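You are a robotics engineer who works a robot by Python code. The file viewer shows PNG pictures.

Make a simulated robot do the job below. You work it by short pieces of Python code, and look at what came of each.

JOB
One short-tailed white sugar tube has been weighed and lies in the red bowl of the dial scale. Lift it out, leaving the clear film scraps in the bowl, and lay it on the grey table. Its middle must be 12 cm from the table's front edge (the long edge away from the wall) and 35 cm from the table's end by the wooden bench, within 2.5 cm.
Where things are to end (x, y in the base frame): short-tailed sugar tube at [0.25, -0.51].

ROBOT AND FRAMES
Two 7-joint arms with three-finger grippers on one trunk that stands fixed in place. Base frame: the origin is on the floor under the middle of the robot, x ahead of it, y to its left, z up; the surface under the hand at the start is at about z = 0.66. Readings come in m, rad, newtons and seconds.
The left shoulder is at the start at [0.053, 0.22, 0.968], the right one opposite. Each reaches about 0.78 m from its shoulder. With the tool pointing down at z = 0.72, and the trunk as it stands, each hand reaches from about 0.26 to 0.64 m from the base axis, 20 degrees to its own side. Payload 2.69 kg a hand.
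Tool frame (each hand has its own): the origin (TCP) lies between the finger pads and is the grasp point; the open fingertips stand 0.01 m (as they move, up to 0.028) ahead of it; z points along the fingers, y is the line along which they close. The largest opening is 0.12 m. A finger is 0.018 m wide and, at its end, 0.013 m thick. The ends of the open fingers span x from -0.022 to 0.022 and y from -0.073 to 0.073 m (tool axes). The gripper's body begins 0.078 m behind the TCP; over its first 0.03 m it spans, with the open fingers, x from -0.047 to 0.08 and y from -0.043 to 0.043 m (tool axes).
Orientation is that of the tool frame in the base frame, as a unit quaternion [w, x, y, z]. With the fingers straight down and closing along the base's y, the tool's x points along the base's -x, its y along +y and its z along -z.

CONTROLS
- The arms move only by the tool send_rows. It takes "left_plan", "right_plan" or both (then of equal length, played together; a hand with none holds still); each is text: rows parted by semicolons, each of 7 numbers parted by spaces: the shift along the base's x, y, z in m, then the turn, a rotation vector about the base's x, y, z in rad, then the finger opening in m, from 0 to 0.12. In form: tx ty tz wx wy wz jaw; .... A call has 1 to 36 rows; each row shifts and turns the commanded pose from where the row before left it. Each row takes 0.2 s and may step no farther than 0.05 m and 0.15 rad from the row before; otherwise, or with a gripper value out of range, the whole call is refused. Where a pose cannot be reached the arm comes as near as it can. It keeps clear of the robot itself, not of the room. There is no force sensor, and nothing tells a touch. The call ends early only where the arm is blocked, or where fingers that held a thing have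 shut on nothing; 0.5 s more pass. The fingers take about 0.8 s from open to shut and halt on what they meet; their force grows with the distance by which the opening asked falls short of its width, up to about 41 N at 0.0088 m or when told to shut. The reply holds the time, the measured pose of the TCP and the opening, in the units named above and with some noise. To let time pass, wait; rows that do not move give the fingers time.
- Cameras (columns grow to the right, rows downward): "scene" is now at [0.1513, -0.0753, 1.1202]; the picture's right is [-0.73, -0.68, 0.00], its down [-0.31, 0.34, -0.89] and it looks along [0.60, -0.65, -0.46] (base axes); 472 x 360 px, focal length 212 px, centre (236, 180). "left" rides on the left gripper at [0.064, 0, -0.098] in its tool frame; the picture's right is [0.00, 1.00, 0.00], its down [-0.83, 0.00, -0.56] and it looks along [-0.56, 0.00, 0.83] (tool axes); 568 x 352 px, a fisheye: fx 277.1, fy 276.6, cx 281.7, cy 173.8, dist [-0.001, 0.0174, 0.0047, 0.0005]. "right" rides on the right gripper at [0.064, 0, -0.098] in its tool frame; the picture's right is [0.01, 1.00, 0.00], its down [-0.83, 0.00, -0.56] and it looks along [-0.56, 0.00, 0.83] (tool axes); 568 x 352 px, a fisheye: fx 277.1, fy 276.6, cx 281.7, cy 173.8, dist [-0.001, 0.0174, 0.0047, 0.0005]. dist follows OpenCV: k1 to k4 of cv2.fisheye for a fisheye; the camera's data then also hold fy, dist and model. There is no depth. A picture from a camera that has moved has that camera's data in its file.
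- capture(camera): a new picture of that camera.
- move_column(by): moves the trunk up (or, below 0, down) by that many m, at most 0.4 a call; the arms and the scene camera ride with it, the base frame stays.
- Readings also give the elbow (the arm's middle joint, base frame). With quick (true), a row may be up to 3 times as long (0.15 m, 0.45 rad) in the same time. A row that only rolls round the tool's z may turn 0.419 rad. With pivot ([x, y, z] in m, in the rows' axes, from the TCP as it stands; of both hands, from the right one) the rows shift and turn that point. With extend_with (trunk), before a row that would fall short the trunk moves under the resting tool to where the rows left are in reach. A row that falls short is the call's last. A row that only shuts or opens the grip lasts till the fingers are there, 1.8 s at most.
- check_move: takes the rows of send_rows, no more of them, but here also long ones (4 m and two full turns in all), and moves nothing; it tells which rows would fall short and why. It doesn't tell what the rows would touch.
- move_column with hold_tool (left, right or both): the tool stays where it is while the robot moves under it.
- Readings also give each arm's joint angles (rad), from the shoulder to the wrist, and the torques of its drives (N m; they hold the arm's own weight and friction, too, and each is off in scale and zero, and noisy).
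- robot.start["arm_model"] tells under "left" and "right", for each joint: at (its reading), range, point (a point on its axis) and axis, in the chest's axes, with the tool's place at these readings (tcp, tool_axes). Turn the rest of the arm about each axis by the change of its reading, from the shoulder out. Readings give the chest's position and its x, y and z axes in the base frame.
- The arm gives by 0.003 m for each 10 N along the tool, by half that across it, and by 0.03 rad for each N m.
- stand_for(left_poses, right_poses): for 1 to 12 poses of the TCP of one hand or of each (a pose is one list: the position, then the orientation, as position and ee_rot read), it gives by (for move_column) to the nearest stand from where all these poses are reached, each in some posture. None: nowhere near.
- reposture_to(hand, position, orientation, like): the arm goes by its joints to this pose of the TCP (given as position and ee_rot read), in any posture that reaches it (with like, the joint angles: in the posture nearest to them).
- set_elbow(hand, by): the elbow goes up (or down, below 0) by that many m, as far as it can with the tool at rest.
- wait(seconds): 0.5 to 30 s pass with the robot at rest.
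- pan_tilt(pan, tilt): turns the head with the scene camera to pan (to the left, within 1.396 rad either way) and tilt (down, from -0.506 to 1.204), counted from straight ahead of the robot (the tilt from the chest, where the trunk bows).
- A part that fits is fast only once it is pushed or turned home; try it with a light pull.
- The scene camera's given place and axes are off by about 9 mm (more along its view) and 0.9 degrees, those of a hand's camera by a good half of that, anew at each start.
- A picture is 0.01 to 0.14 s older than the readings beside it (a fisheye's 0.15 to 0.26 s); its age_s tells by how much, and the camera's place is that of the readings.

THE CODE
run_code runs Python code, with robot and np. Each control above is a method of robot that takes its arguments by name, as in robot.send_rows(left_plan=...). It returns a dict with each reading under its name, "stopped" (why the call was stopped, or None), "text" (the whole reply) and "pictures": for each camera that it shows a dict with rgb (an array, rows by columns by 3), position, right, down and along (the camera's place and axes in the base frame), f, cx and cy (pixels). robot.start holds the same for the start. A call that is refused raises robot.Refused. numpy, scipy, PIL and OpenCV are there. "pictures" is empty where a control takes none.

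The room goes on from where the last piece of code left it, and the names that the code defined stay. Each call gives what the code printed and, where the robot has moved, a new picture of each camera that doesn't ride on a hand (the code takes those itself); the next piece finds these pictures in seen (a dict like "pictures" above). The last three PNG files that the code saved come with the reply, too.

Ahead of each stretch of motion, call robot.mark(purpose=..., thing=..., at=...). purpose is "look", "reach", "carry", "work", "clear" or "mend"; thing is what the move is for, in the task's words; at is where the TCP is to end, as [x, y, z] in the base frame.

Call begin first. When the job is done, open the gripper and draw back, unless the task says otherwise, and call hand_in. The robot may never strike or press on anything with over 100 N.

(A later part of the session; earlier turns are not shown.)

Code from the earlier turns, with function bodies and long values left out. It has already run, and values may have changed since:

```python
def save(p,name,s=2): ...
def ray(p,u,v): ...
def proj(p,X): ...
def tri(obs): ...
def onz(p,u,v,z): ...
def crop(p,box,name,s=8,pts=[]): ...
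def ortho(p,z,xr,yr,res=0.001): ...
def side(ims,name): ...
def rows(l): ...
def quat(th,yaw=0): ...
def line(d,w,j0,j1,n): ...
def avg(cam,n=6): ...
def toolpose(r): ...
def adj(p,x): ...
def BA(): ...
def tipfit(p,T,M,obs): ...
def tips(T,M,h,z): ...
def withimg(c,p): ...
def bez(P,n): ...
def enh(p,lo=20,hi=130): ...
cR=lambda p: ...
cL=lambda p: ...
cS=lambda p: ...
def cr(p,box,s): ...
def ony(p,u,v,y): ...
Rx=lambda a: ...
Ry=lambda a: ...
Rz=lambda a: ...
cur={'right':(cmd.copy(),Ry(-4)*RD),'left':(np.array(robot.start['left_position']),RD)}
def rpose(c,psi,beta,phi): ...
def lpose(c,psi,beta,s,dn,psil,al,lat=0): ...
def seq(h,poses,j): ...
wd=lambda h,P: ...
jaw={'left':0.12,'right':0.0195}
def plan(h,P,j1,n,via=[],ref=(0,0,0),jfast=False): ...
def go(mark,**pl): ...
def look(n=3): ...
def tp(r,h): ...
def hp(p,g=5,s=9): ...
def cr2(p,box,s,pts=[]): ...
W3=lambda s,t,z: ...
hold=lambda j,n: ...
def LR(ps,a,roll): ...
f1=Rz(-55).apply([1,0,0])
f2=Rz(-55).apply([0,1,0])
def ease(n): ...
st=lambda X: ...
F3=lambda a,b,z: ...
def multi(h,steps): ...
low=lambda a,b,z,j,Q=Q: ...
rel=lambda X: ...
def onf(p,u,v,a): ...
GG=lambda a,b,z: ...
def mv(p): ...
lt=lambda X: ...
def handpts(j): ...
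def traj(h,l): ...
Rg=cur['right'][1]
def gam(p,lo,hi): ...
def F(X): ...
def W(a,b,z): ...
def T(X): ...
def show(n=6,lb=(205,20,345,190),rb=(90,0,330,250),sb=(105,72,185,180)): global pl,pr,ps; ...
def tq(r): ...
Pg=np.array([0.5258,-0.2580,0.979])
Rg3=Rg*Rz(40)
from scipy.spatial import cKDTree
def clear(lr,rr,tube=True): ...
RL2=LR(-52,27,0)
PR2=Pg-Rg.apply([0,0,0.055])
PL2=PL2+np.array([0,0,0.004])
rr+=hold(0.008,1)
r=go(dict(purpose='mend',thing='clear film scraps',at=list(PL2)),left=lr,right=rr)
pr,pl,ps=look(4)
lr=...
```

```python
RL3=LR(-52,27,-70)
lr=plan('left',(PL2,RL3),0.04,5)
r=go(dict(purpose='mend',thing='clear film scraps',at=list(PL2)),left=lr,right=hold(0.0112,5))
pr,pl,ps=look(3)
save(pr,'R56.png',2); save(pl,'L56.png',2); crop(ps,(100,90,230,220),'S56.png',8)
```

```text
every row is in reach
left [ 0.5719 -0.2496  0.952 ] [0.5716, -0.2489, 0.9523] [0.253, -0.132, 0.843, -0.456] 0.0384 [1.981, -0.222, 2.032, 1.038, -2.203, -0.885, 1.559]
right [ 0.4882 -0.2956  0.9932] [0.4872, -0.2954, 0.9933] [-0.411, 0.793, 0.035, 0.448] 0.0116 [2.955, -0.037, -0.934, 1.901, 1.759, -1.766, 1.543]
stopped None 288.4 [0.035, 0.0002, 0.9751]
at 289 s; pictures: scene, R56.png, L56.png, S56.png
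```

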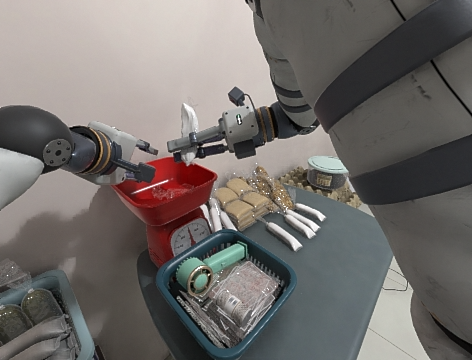

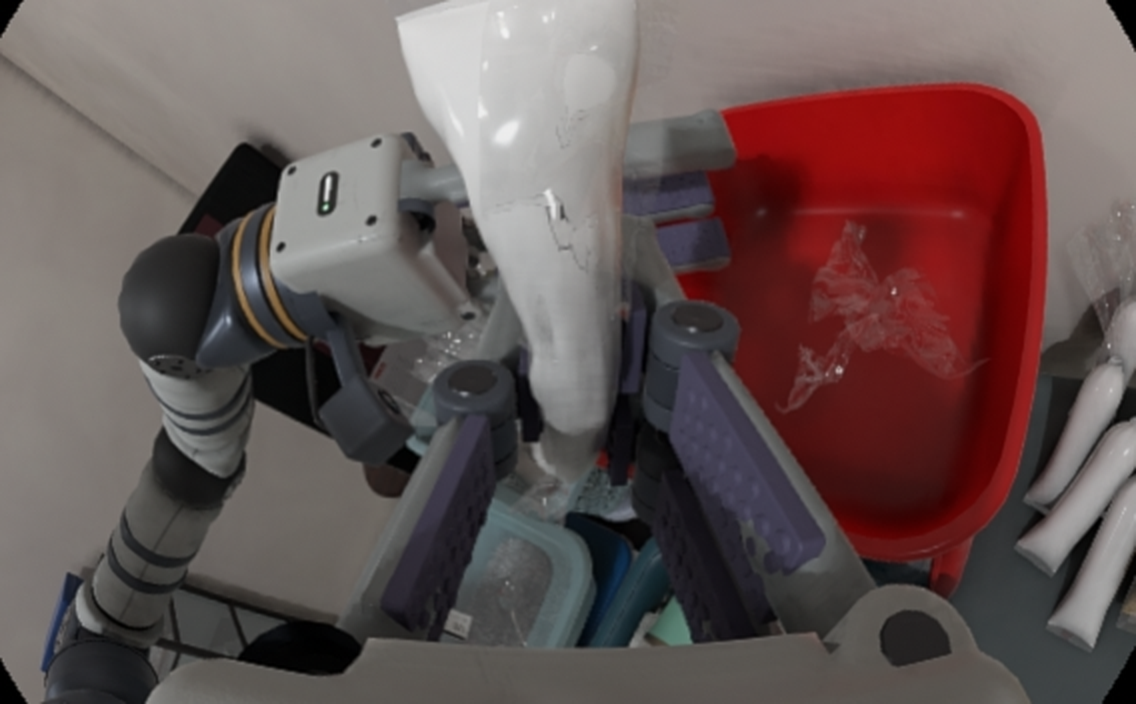

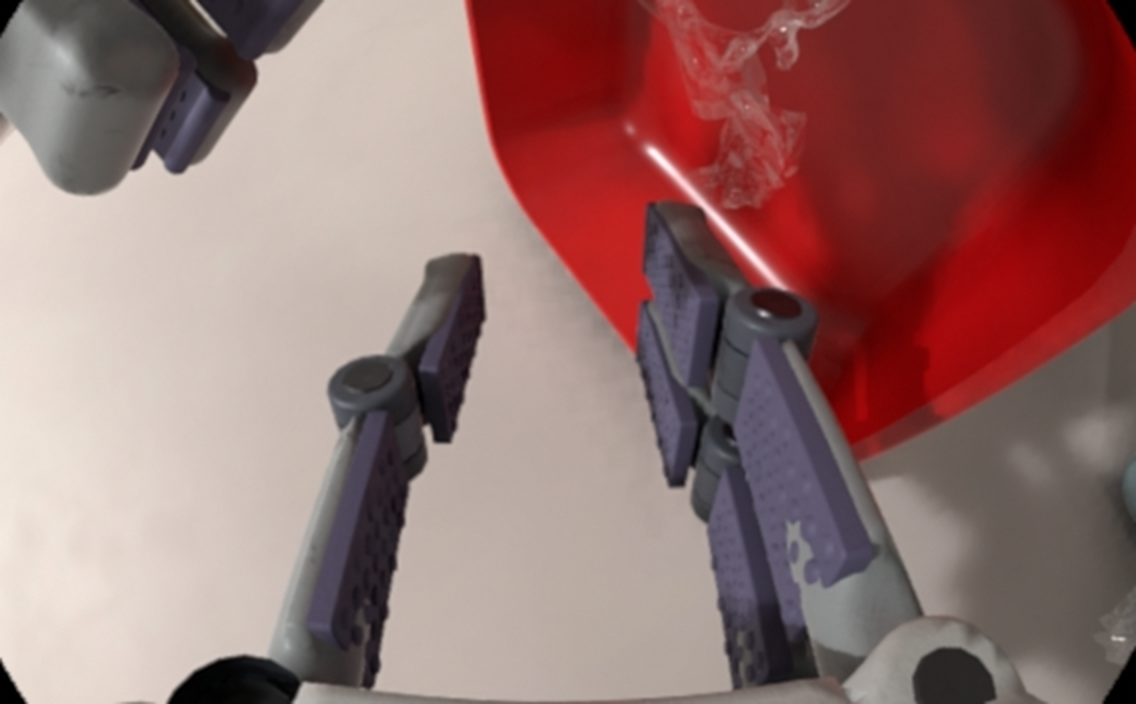

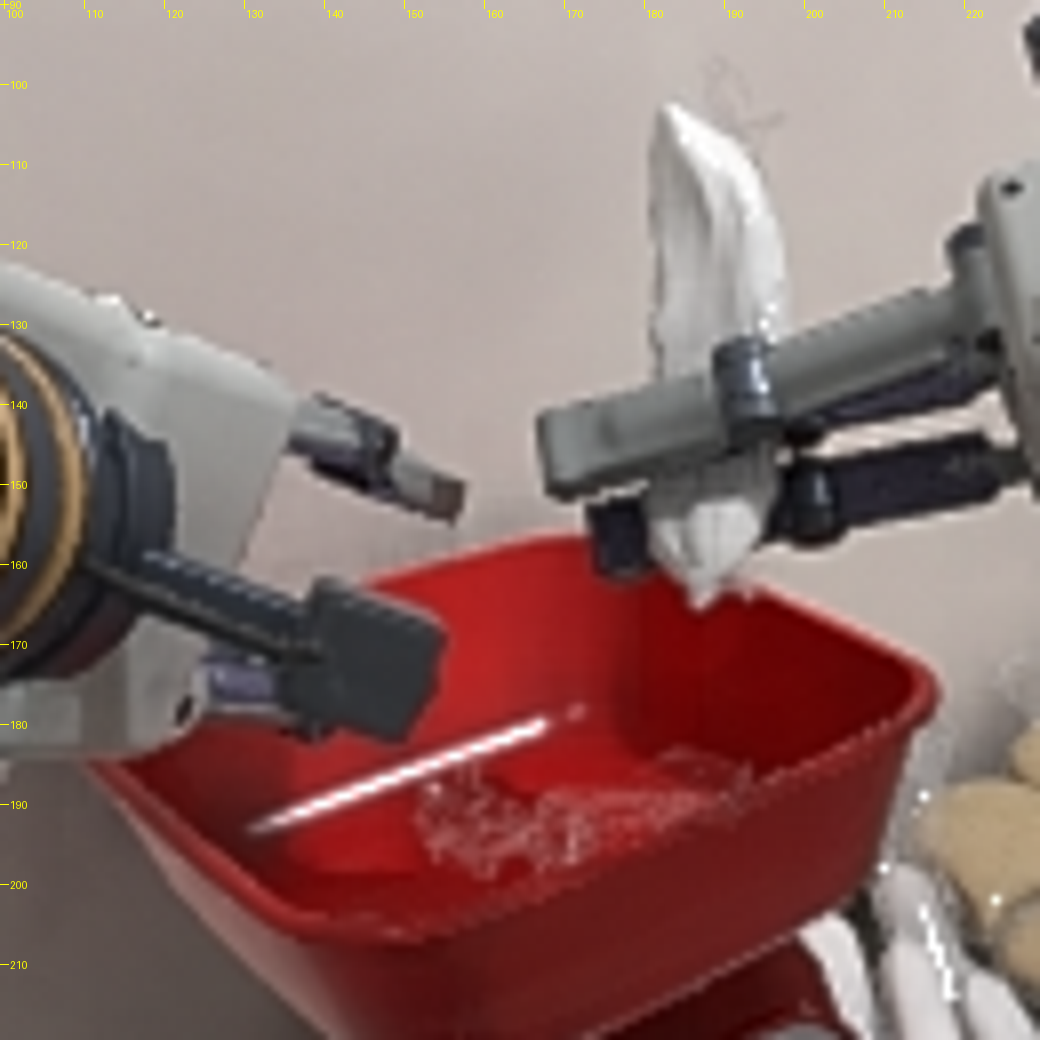

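```python
Pm,Rm=tp(r,'right'); Rg4=Rg*Rz(10); Pg4=np.array([0.527,-0.259,0.979])
for nm,obs in dict(near=[(pr,199,10),(ps,183,102)],knot=[(pr,276,240),(ps,187,165)],sh=[(pr,243,105),(ps,191,116)]).items():
    X,e=tri(obs); print(nm,X,T(X),e,F(Pg4+Rg4.apply(T(X))))
RL=LR(-55,5,0); Pl=W(-0.045,0.003,1.068)-RL.apply([0,0,0.026])
lr=plan('left',(Pl,RL),0.045,14,via=[PL2+np.array([-0.02,0.075,0.06])]); rr=hold(0.0112,5)+plan('right',(Pg4,Rg4),0.0112,9)
clear(lr,rr)
```

```text
near [ 0.5054 -0.311   1.0663] [ 0.0697 -0.0273 -0.0173] [array([-3.3, -3.9]), array([0.2, 0.9])] [-0.0129  0.0025  1.0544]
knot [ 0.4608 -0.2785  0.9658] [-0.0414 -0.0053  0.0007] [array([-1.7, -3.5]), array([1. , 0.6])] [-0.0085 -0.0088  0.9403]
sh [ 0.4894 -0.3162  1.0412] [ 0.0432 -0.0151 -0.0252] [array([ -7.2, -10.2]), array([1. , 1.8])] [-0.0031 -0.0109  1.0291]
[[0.033 0.034 0.9   0.9   0.605 0.953]
 [0.037 0.039 0.904 0.904 0.606 0.953]
 [0.041 0.041 0.911 0.911 0.606 0.953]
 [0.041 0.04  0.922 0.922 0.605 0.953]
 [0.039 0.038 0.935 0.935 0.603 0.953]
 [0.036 0.032 0.948 0.948 0.599 0.953]
 [0.03  0.022 0.962 0.961 0.593 0.952]
 [0.027 0.007 0.977 0.965 0.586 0.951]
 [0.034 0.01  0.993 0.97  0.577 0.949]
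 [0.043 0.005 1.009 0.975 0.566 0.948]
 [0.047 0.005 1.025 0.982 0.555 0.948]
 [0.048 0.005 1.036 0.988 0.546 0.947]
 [0.044 0.009 1.043 0.991 0.54  0.947]
 [0.043 0.013 1.046 0.993 0.538 0.947]]
at 289 s; pictures: none, as the robot has not moved
```

```python
def clear(lr,rr):
    out=[]
    tb=np.array([[x,-0.2*x+y,z] for x in np.arange(0,.09,.01) for y in (-.015,.015) for z in (-.028,.005)])
    for (p,Q,j),(p2,Q2,j2) in zip(traj('left',lr),traj('right',rr)):
        A=p+Q.apply(handpts(j)); B=p2+Q2.apply(handpts(j2)); C=p2+Q2.apply(tb)
        inb=(A[:,0]>0.46)&(A[:,0]<0.685)&(A[:,1]<-0.185)&(A[:,1]>-0.215)
        out.append((cKDTree(B).query(A)[0].min(),cKDTree(C).query(A)[0].min(),A[inb,2].min() if inb.any() else 9,A[:,2].min(),-A[:,0].max(),B[:,2].min()))
    o=np.round(out,3).min(0); print(o); return o
Pl=W(-0.042,-0.002,1.068)-RL.apply([0,0,0.026])
lr=plan('left',(Pl,RL),0.045,14,via=[PL2+np.array([-0.025,0.085,0.06])]); rr=hold(0.0112,6)+plan('right',(Pg4,Rg4),0.0112,8)
o=clear(lr,rr)
if o[0]>0.02 and o[1]>0.018 and o[2]>0.92:
    r=go(dict(purpose='mend',thing='clear film scraps',at=list(Pl)),left=lr,right=rr); tq(r); show(8,lb=(205,0,345,170),rb=(150,0,390,270),sb=(115,80,195,188))
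```

```text
[ 0.027  0.025  0.926  0.9   -0.605  0.947]
every row is in reach
left [ 0.4829 -0.2045  1.0703] [0.4833, -0.2042, 1.0714] [0.597, 0.342, 0.655, -0.311] 0.0443 [2.201, 0.15, 1.826, 1.719, -2.505, -0.733, 1.08]
right [ 0.527 -0.259  0.979] [0.5274, -0.2596, 0.9772] [-0.28, 0.757, 0.24, 0.539] 0.0116 [2.871, -0.129, -0.859, 1.857, 1.908, -1.71, 1.068]
stopped None 294.0 [0.0351, 0.0002, 0.9749]
{'left_joint torques': [12.93, 1.64, 8.51, -0.37, -0.96, 0.69, 0.1], 'right_joint torques': [12.17, -1.52, -3.65, -4.43, 0.68, -1.03, 0.14]}
at 295 s; pictures: scene, a.png, c.png, b.png
```

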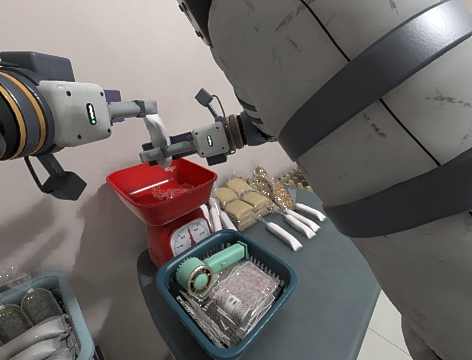

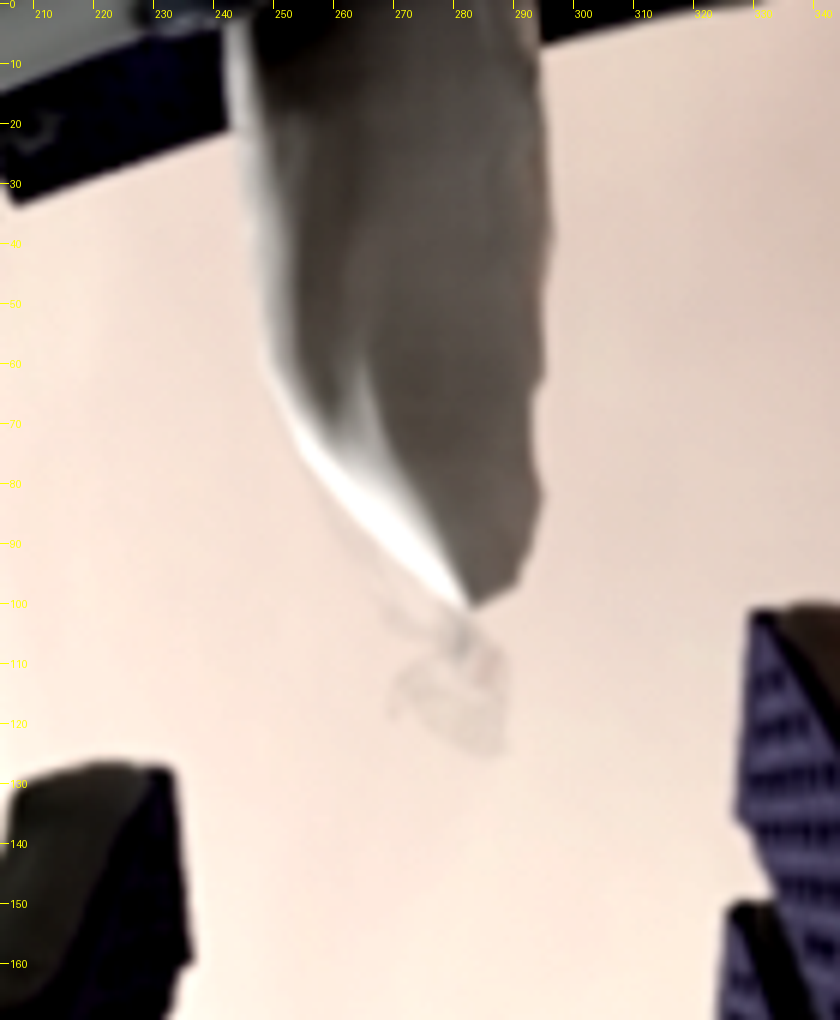

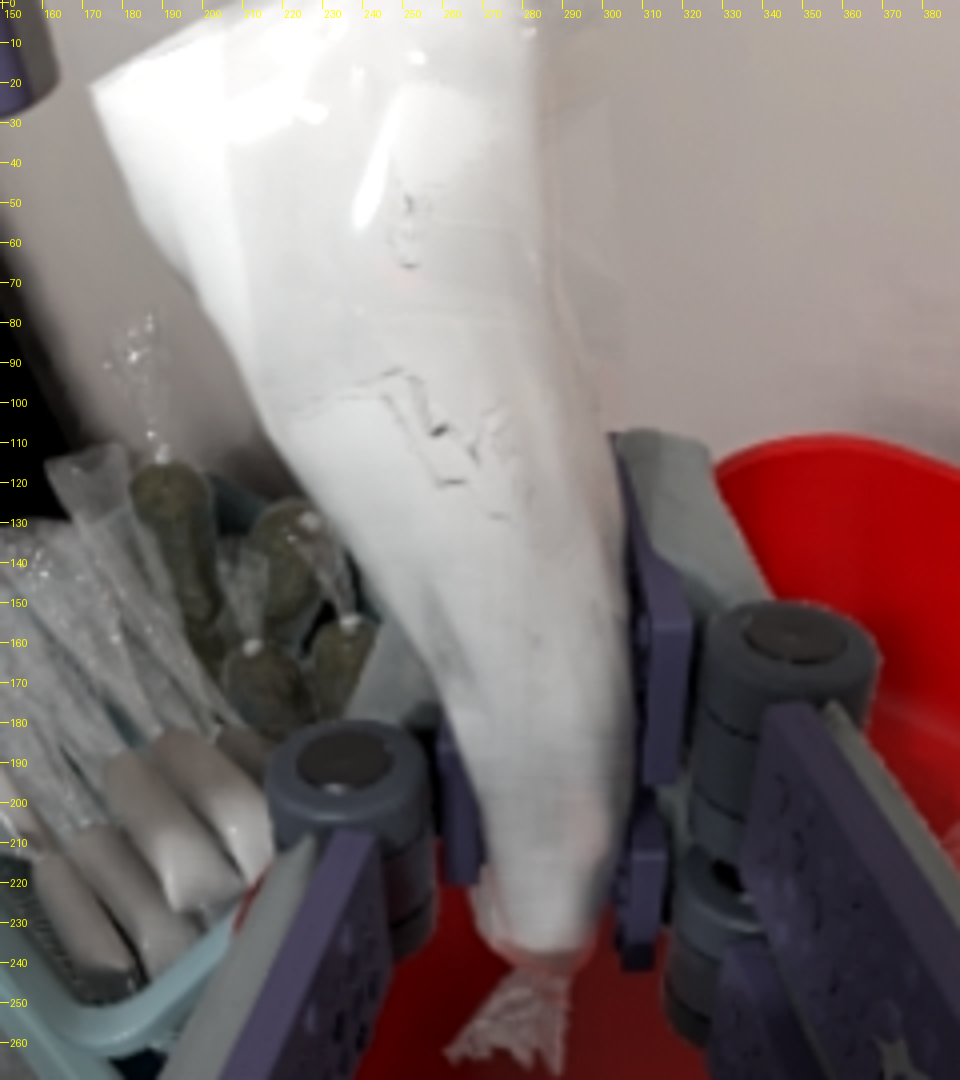

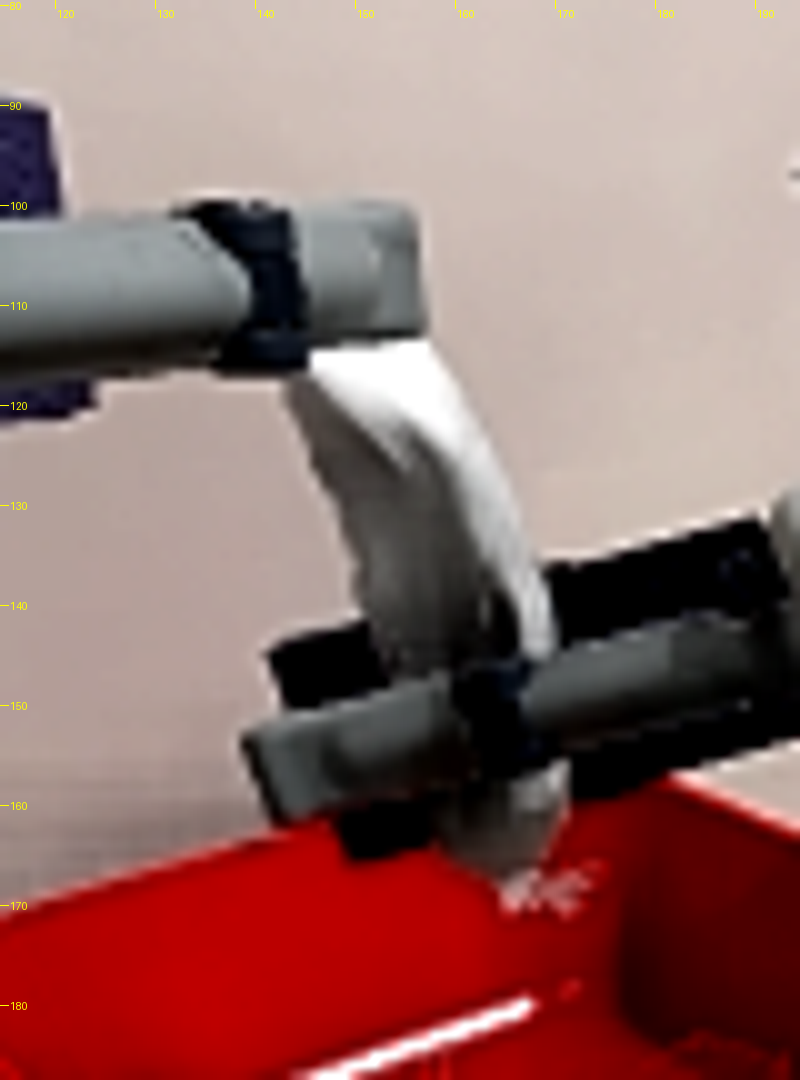

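```python
Pm,Rm=tp(r,'left')
for nm,obs in dict(near=[(pr,172,22),(pl,283,101)],near3=[(pr,172,22),(pl,283,101),(ps,142,114)],knot=[(pr,282,243),(ps,165,167)]).items():
    X,e=tri(obs); print(nm,X,F(X),T(X),e,[proj(p,X).round(0) for p in (pr,pl,ps)])
def ona(p,u,v,a):
    o,d=ray(p,u,v); t=(a-(o-W(0,0,0))@f1)/(d@f1); return F(o+t*d)
for a in (-0.02,-0.005,0.012): print(a,ona(pl,283,101,a),ona(pl,291,96,a),ona(pl,286,125,a),ona(pl,270,119,a))
pr57,pl57,ps57=pr,pl,ps
```

```text
near [ 0.512  -0.2346  1.0518] [-0.0266  0.0046  1.0518] [0.0157 0.0061 0.043 ] [array([-1.2, -2.1]), array([-0.1, -1.6])] [array([171.,  20.]), array([283.,  99.]), array([142., 116.])]
near3 [ 0.5123 -0.2353  1.0529] [-0.0258  0.0044  1.0529] [0.0145 0.006  0.0436] [array([-0.7, -5.3]), array([-0.4,  0. ]), array([0.3, 1.1])] [array([171.,  17.]), array([283., 101.]), array([142., 115.])]
knot [ 0.5091 -0.2634  0.9511] [-0.0047 -0.0143  0.9511] [ 0.1139 -0.0128  0.0742] [array([-1.9, -9.3]), array([2.4, 1. ])] [array([280., 234.]), array([247., -75.]), array([167., 168.])]
-0.02 [-0.02    0.0048  1.0543] [-0.02    0.0091  1.0515] [-0.02    0.0064  1.0681] [-0.02   -0.0025  1.0645]
-0.005 [-0.005   0.005   1.0578] [-0.005   0.0097  1.0547] [-0.005   0.0068  1.0731] [-0.005  -0.003   1.0691]
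0.012 [0.012  0.0052 1.0619] [0.012  0.0105 1.0585] [0.012  0.0073 1.0787] [ 0.012  -0.0035  1.0743]
at 295 s; pictures: none, as the robot has not moved
```

```python
RL=LR(-55,-6,15); Pl=W(-0.014,0.0035,1.0695)
r=go(dict(purpose='mend',thing='clear film scraps',at=list(Pl)),left=plan('left',(Pl,RL),0.03,7))
pr,pl,ps=look(8)
crop(gam(pl,90,225),(215,50,345,220),'a.png',6); crop(gam(pr,10,210),(130,0,370,270),'c.png',4); crop(gam(ps,60,225),(120,80,185,150),'b.png',14)
```

```text
every row is in reach
left [ 0.5183 -0.2455  1.0695] [0.5192, -0.2439, 1.0706] [0.699, 0.382, 0.549, -0.255] 0.0306 [1.957, -0.035, 1.944, 1.487, -2.868, -0.572, 0.789]
right [ 0.527 -0.259  0.979] [0.5282, -0.2588, 0.9786] [-0.281, 0.758, 0.239, 0.538] 0.0116 [2.869, -0.131, -0.857, 1.857, 1.909, -1.709, 1.07]
stopped None 298.6 [0.035, 0.0002, 0.9754]
at 299 s; pictures: scene, a.png, c.png, b.png
```

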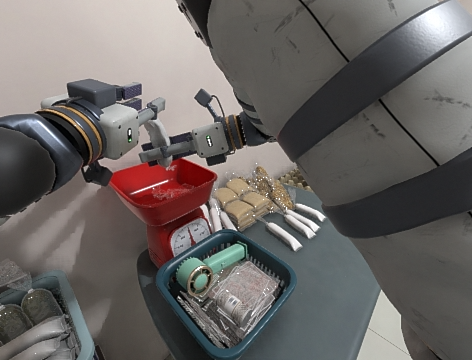

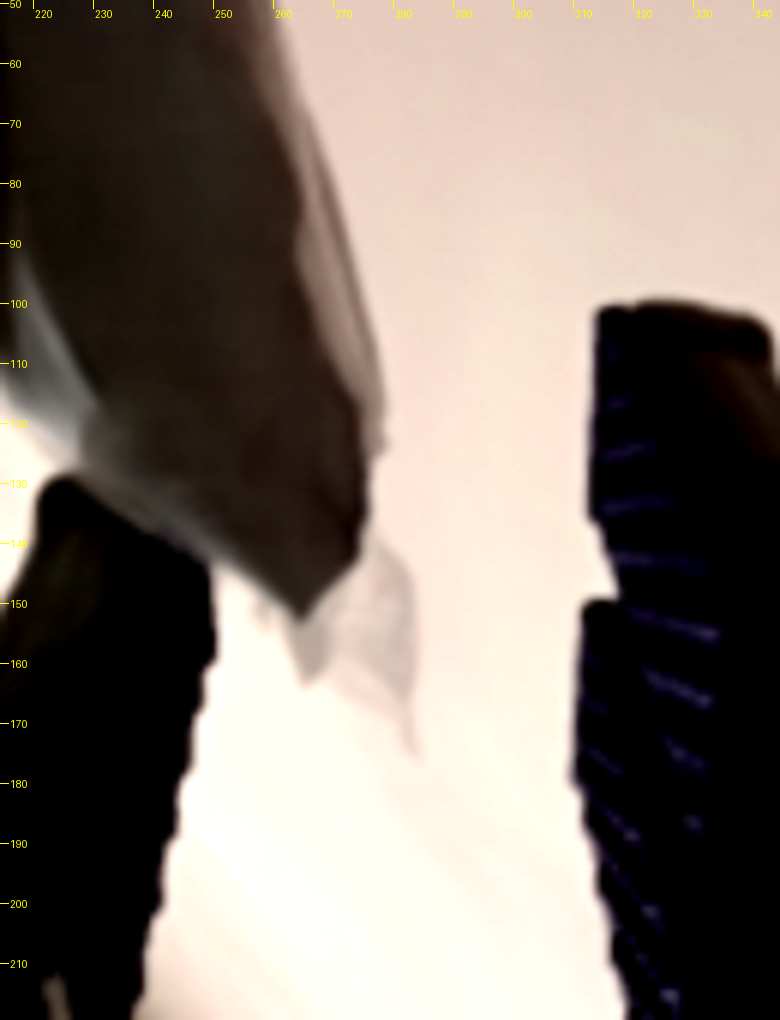

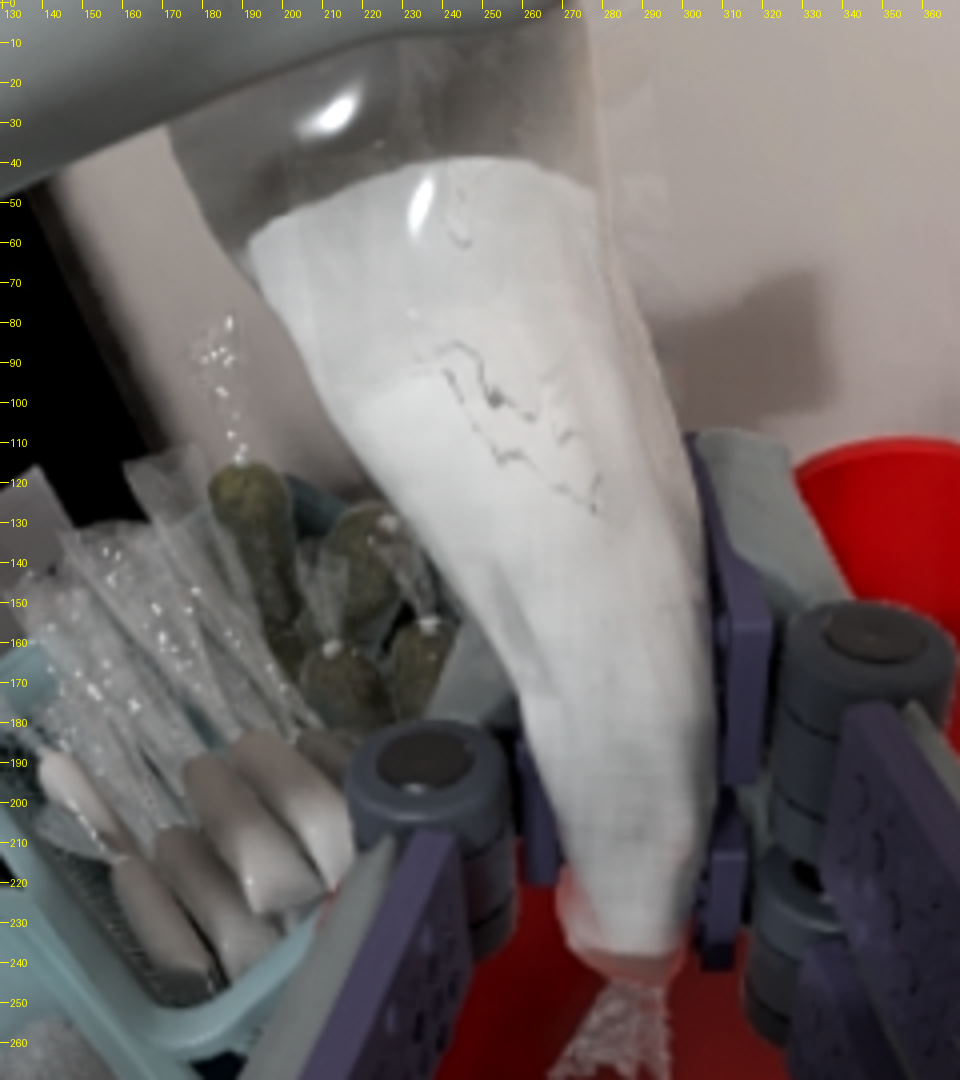

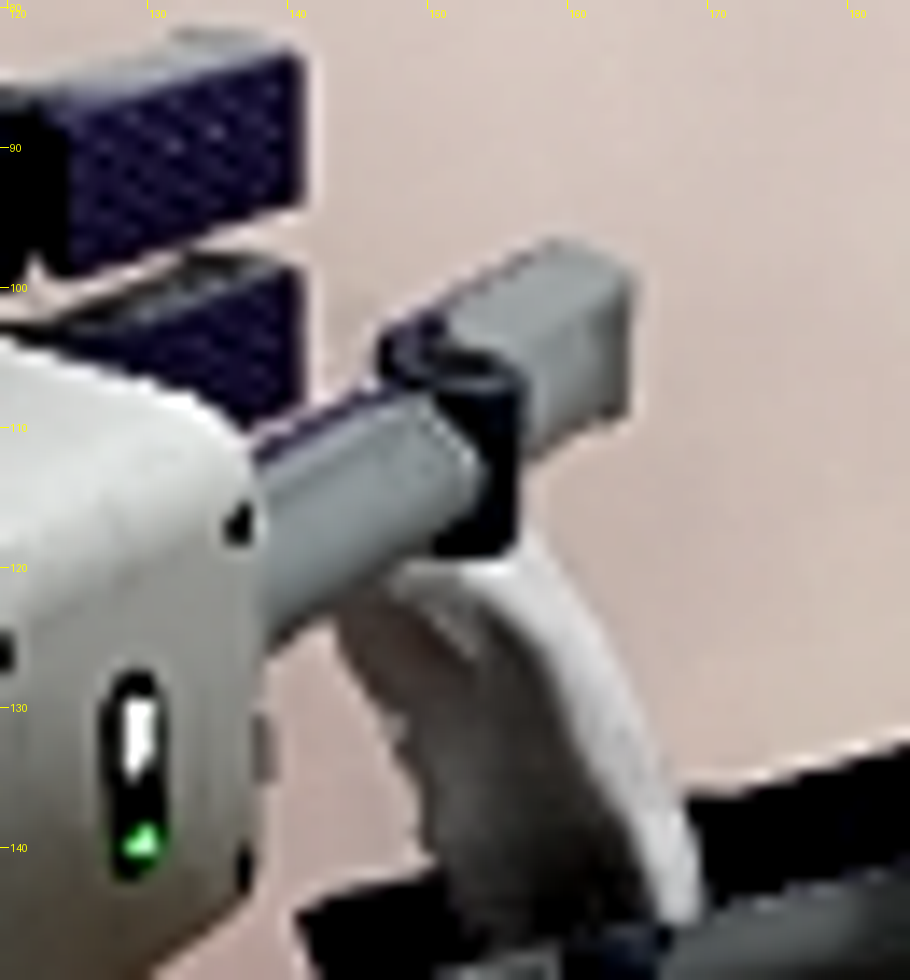

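```python
Pm,Rm=tp(r,'left')
for nm,obs in dict(near=[(pl57,283,101),(pl,265,153)],flap=[(pl57,281,109),(pl,265,164)],tip=[(pl57,286,125),(pl,284,176)],tipS=[(ps,144,100.5),(pl,284,176)],c2=[(pl57,288,110),(pl,283,147)]).items():
    X,e=tri(obs); print(nm,F(X),T(X),e,[proj(p,X).round(0) for p in (pr,pl,ps)])
for X in (W(-0.027,0.0045,1.0535),W(0.006,0.005,1.061)): print(T(X),proj(pl,X).round(0))
def ontz(p,u,v,z):
    o,d=ray(p,u,v); o=T(o); d=Rm.T@d; return (o+d*(z-o[2])/d[2]).round(4)
for z in (-0.014,0,0.01,0.02): print(z,ontz(pl,265,153,z),ontz(pl,284,176,z),ontz(pl,283,147,z),ontz(pl,269,165,z))
```

```text
near [-0.0261  0.006   1.0536] [ 0.0154 -0.0031 -0.013 ] [array([2.7, 1.4]), array([-4.6, -1. ])] [array([165.,  10.]), array([260., 152.]), array([141., 115.])]
flap [-0.0267  0.0049  1.0577] [ 0.0111 -0.0031 -0.0132] [array([2.5, 1.3]), array([-4.2, -0.9])] [array([157.,   0.]), array([261., 163.]), array([141., 112.])]
tip [-0.0224  0.0085  1.0683] [ 0.0023  0.0029 -0.0077] [array([3.8, 1.5]), array([-5.8, -0.9])] [array([164., -36.]), array([278., 175.]), array([139., 105.])]
tipS [-0.0121  0.0071  1.0757] [-0.0041  0.0031  0.0033] [array([-1.4, -0.9]), array([-4.9, -2.7])] [array([184., -69.]), array([279., 173.]), array([143., 100.])]
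c2 [-0.011   0.0099  1.0628] [0.0091 0.0025 0.003 ] [array([3.6, 1.5]), array([-5.7, -0.9])] [array([203., -31.]), array([277., 146.]), array([143., 108.])]
[ 0.015  -0.0046 -0.0139] [256. 154.]
[ 0.0113 -0.0032  0.0197] [265. 124.]
-0.014 [ 0.0156 -0.0015 -0.014 ] [ 0.0062  0.0049 -0.014 ] [ 0.0179  0.0046 -0.014 ] [ 0.0108 -0.0003 -0.014 ]
0 [ 0.0077 -0.0023  0.    ] [-0.0034  0.0052  0.    ] [0.0103 0.0048 0.    ] [ 0.0021 -0.0009  0.    ]
0.01 [ 0.002 -0.003  0.01 ] [-0.0102  0.0053  0.01  ] [0.0049 0.0049 0.01  ] [-0.0042 -0.0014  0.01  ]
0.02 [-0.0037 -0.0036  0.02  ] [-0.0171  0.0055  0.02  ] [-0.0005  0.005   0.02  ] [-0.0105 -0.0018  0.02  ]
at 299 s; pictures: none, as the robot has not moved
```

```python
P1=cur['left'][0]+RL.apply([0.0015,0.001,0]); P2=P1+np.array([0,0,0.011])-0.006*f2
lr=multi('left',[((P1,RL),0.015,2),(None,0,1),((P2,RL),0,4)])
r=go(dict(purpose='mend',thing='clear film scraps',at=list(P2)),left=lr); tq(r)
pr,pl,ps=look(4)
crop(gam(pl,70,225),(205,20,335,190),'a.png',6); crop(gam(pr,10,210),(130,0,370,280),'c.png',4); crop(gam(ps,60,225),(115,80,195,180),'b.png',11)
```

```text
every row is in reach
left [ 0.5146 -0.2483  1.0793] [0.5143, -0.2467, 1.0798] [0.699, 0.381, 0.549, -0.254] 0.0013 [1.986, -0.045, 1.95, 1.485, -2.845, -0.592, 0.791]
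right [ 0.527 -0.259  0.979] [0.5282, -0.2589, 0.979] [-0.28, 0.758, 0.239, 0.538] 0.0113 [2.871, -0.131, -0.857, 1.855, 1.909, -1.709, 1.072]
stopped None 303.8 [0.035, 0.0002, 0.9754]
{'left_joint torques': [15.65, -0.43, 8.73, 1.13, -0.91, 1.04, 0.04], 'right_joint torques': [10.8, -1.14, -3.25, -4.1, 0.43, -0.76, 0.1]}
at 304 s; pictures: scene, a.png, c.png, b.png
```

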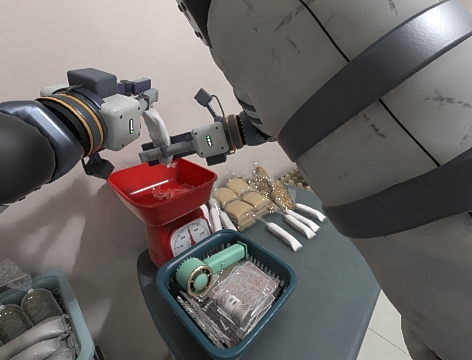

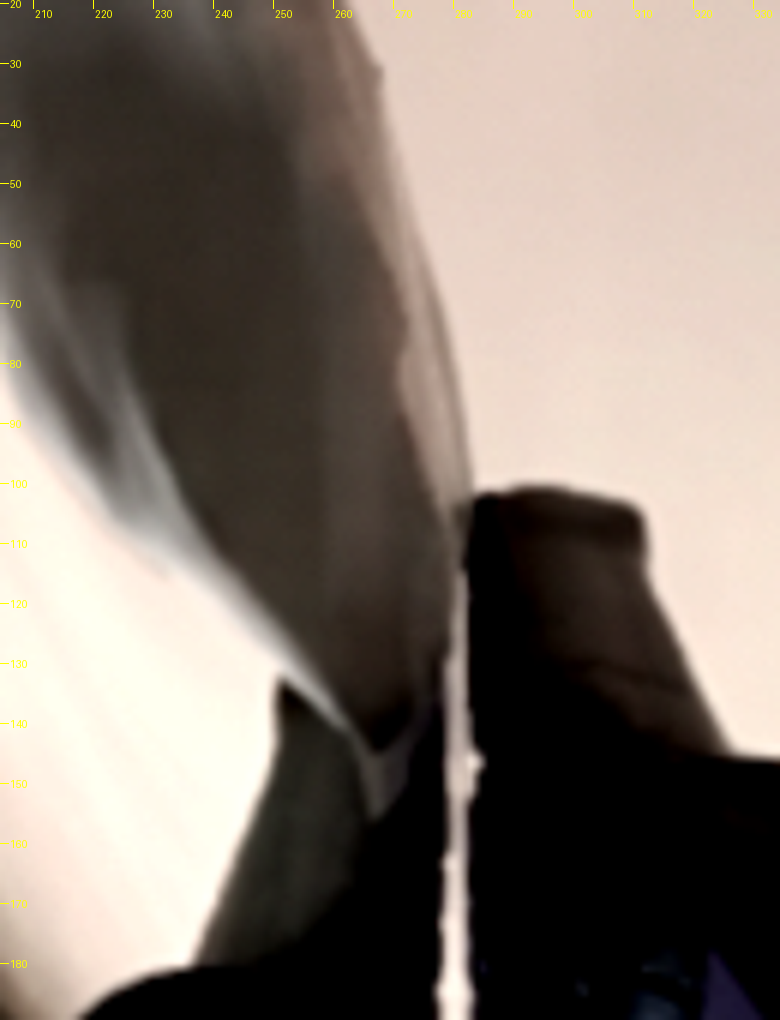

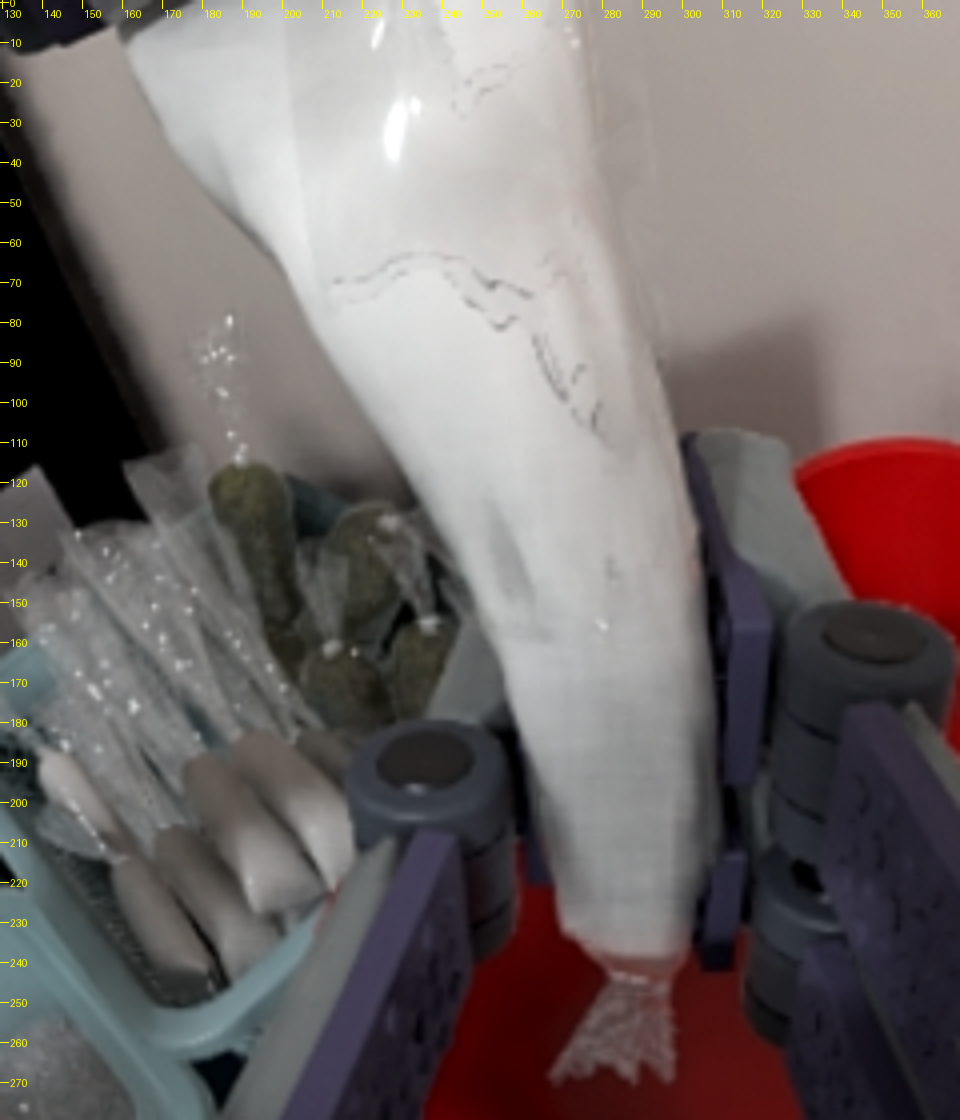

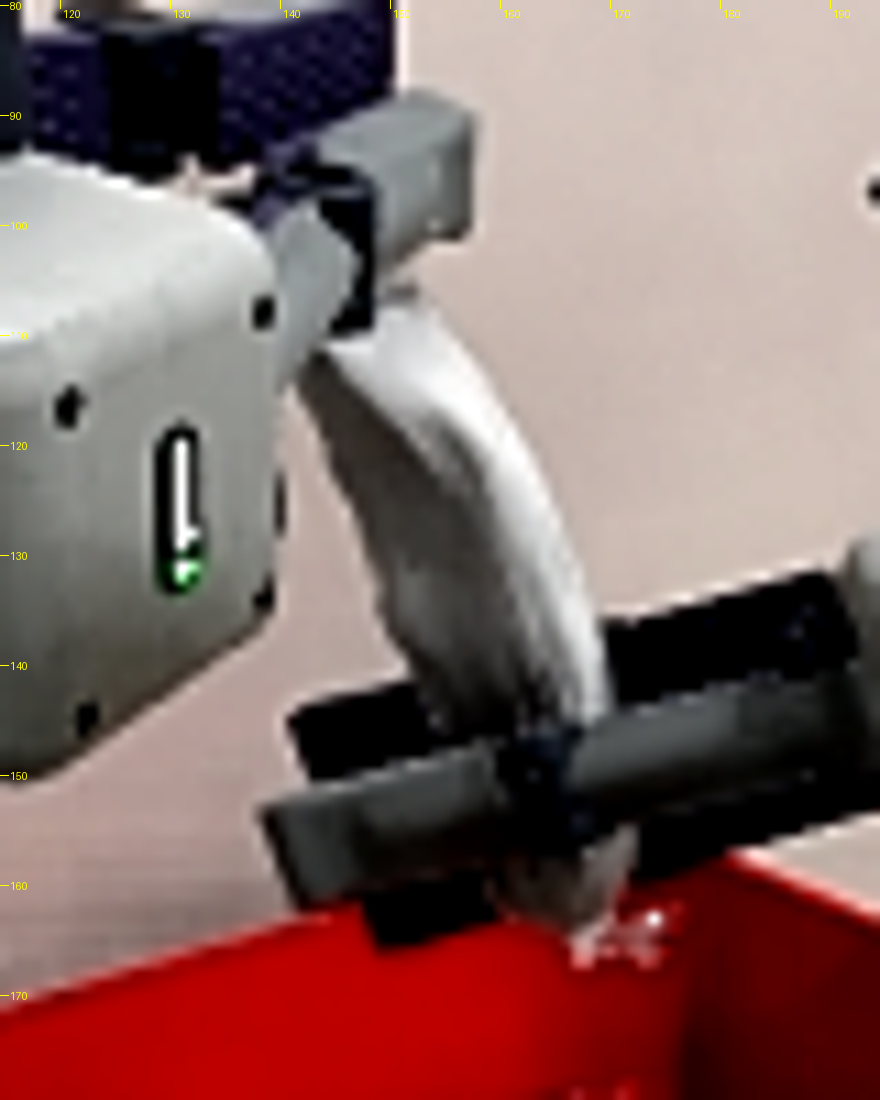

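```python
Pg=W(-0.002,-0.011,0.982)
rr=hold(0.03,2); sv=jaw['right']; jaw['right']=0.04; rr+=plan('right',(Pg,Rg),0.04,4); jaw['right']=sv
r=go(dict(purpose='mend',thing='short-tailed sugar tube',at=list(Pg)),right=rr); tq(r)
pr,pl,ps=look(4)
crop(gam(pl,70,225),(205,20,335,190),'a.png',6); crop(gam(pr,10,210),(150,0,390,280),'c.png',4); crop(gam(ps,60,225),(115,80,195,180),'b.png',11)
```

```text
every row is in reach
left [ 0.5146 -0.2483  1.0793] [0.5145, -0.2467, 1.0801] [0.699, 0.381, 0.549, -0.255] 0.0013 [1.984, -0.045, 1.95, 1.485, -2.847, -0.59, 0.791]
right [ 0.5133 -0.2637  0.982 ] [0.5134, -0.2629, 0.9817] [-0.233, 0.733, 0.307, 0.56] 0.0406 [2.869, -0.145, -0.906, 1.892, 1.899, -1.766, 0.885]
stopped None 308.3 [0.035, 0.0002, 0.9756]
{'left_joint torques': [14.72, -0.38, 8.08, 1.7, -0.79, 0.86, 0.09], 'right_joint torques': [11.05, -0.75, -3.62, -4.78, 0.55, -1.15, 0.07]}
at 309 s; pictures: scene, a.png, c.png, b.png
```

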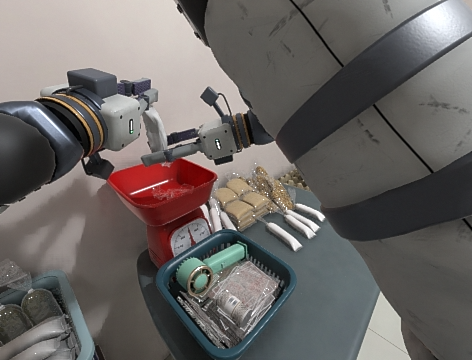

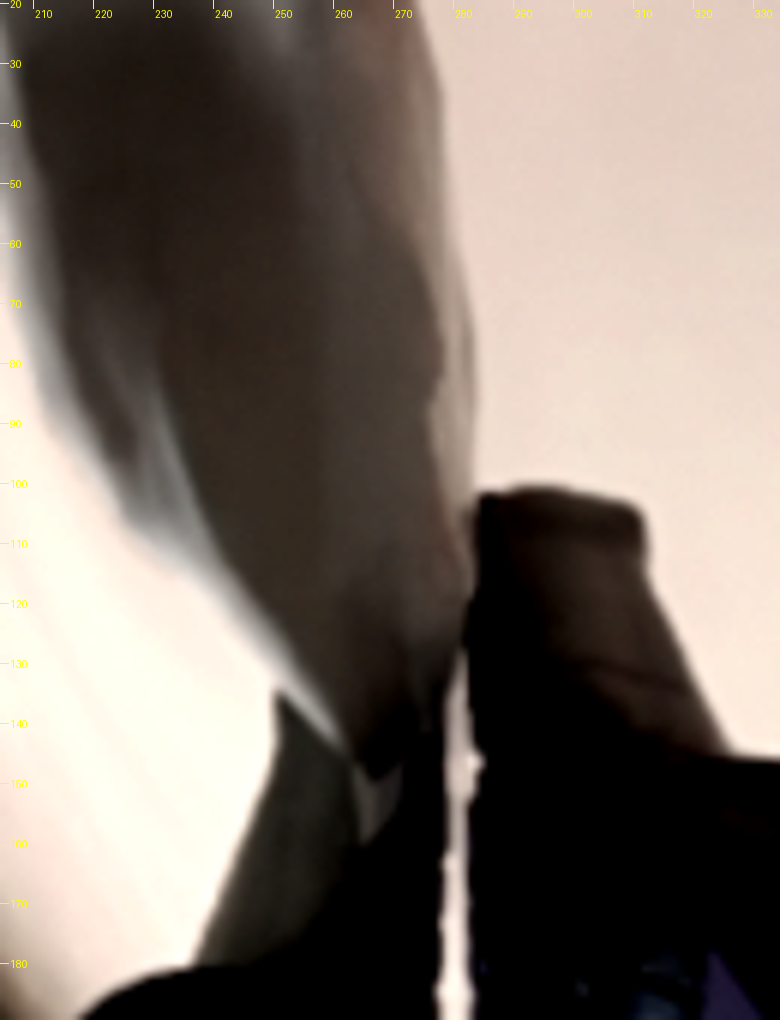

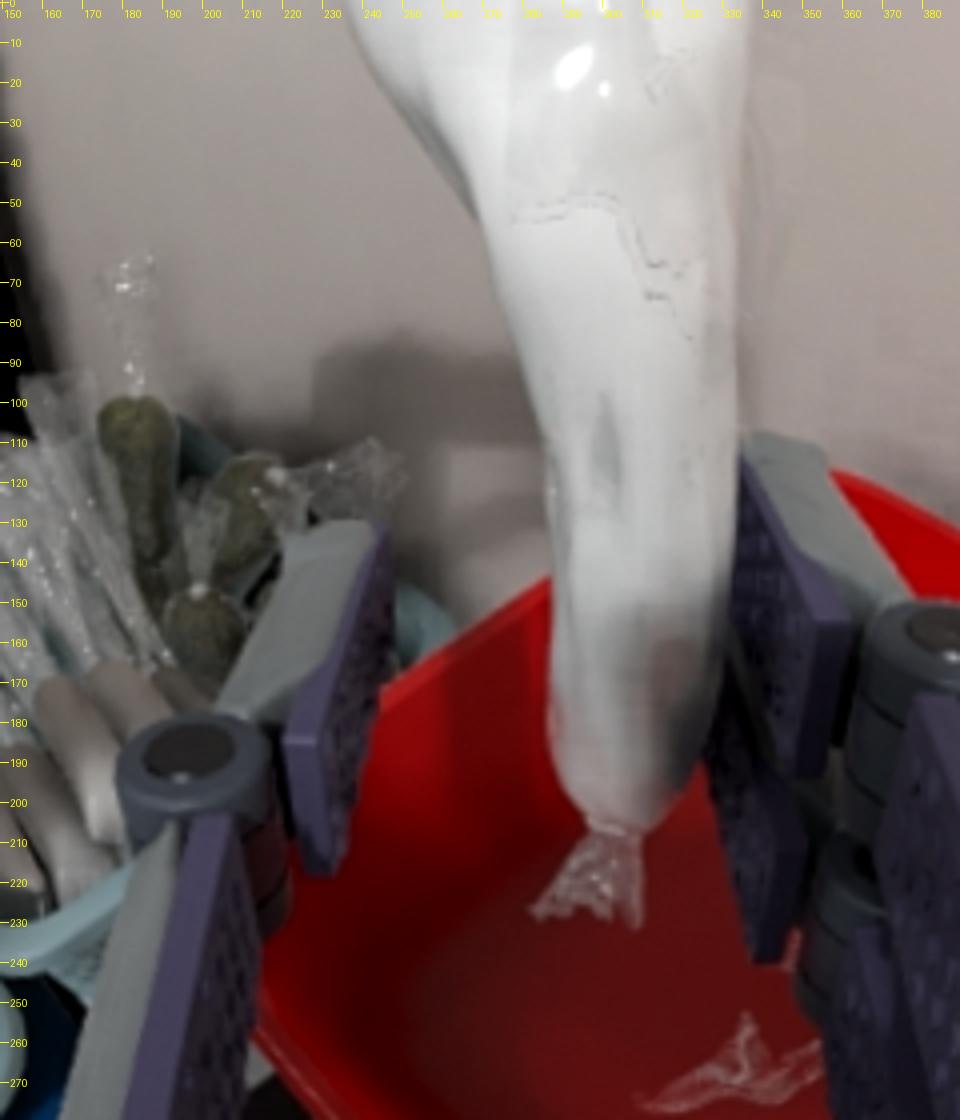

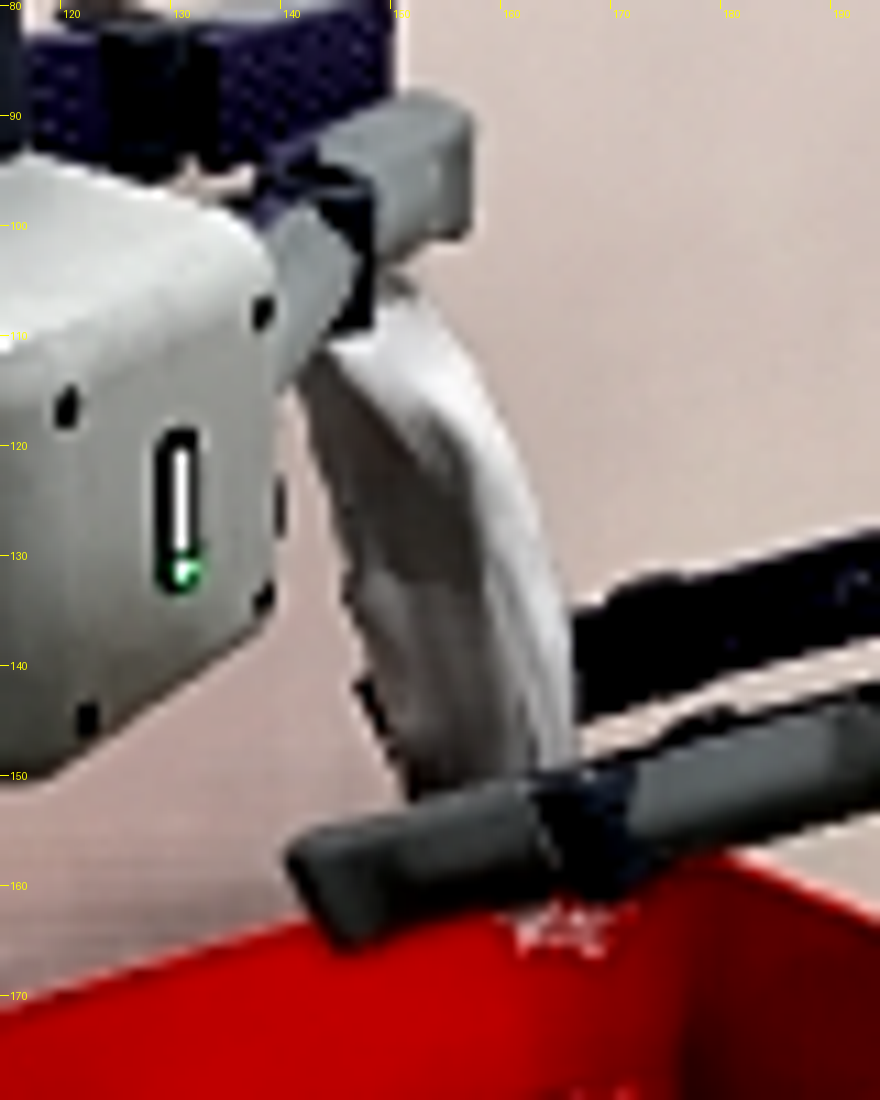

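```python
Pg=cur['right'][0]+Rg.apply([0,0.007,0.001])+np.array([0,0,0.007]); Rg3=Rg*Rz(40)
rr=plan('right',(Pg,Rg),0.028,3)+hold(0.018,1)+hold(0.008,3)
sv=(cur['right'],jaw['right']); cur['right']=(Pg,Rg); jaw['right']=0.008
rr+=plan('right',(Pg,Rg3),0.008,3); cur['right'],jaw['right']=sv
d=np.array([0,0,1.])-0.12*f1+0.05*f2; d/=np.linalg.norm(d)
lr=hold(0,len(rr))+[list(d*0.045)+[0,0,0,0]]; rr+=hold(0.008,1)
r=go(dict(purpose='mend',thing='clear film scraps',at=list(cur['left'][0]+d*0.045)),left=lr,right=rr); tq(r); show(2,lb=(190,0,345,170),rb=(60,0,340,260),sb=(105,45,195,180))
```

```text
every row is in reach
left [ 0.5134 -0.2426  1.1239] [0.5134, -0.2424, 1.1268] [0.698, 0.381, 0.551, -0.254] 0.0013 [2.119, -0.037, 1.958, 1.445, -2.695, -0.599, 0.759]
right [ 0.519  -0.2679  0.9887] [0.5194, -0.268, 0.9895] [-0.413, 0.792, 0.037, 0.448] 0.0022 [2.925, -0.082, -0.846, 1.852, 1.84, -1.689, 1.59]
stopped None 314.5 [0.035, 0.0002, 0.9757]
{'left_joint torques': [13.6, 0.53, 8.13, 0.71, -0.78, 0.93, 0.11], 'right_joint torques': [11.25, -1.36, -2.63, -4.74, 0.72, -1.19, 0.04]}
at 315 s; pictures: scene, a.png, c.png, b.png
```

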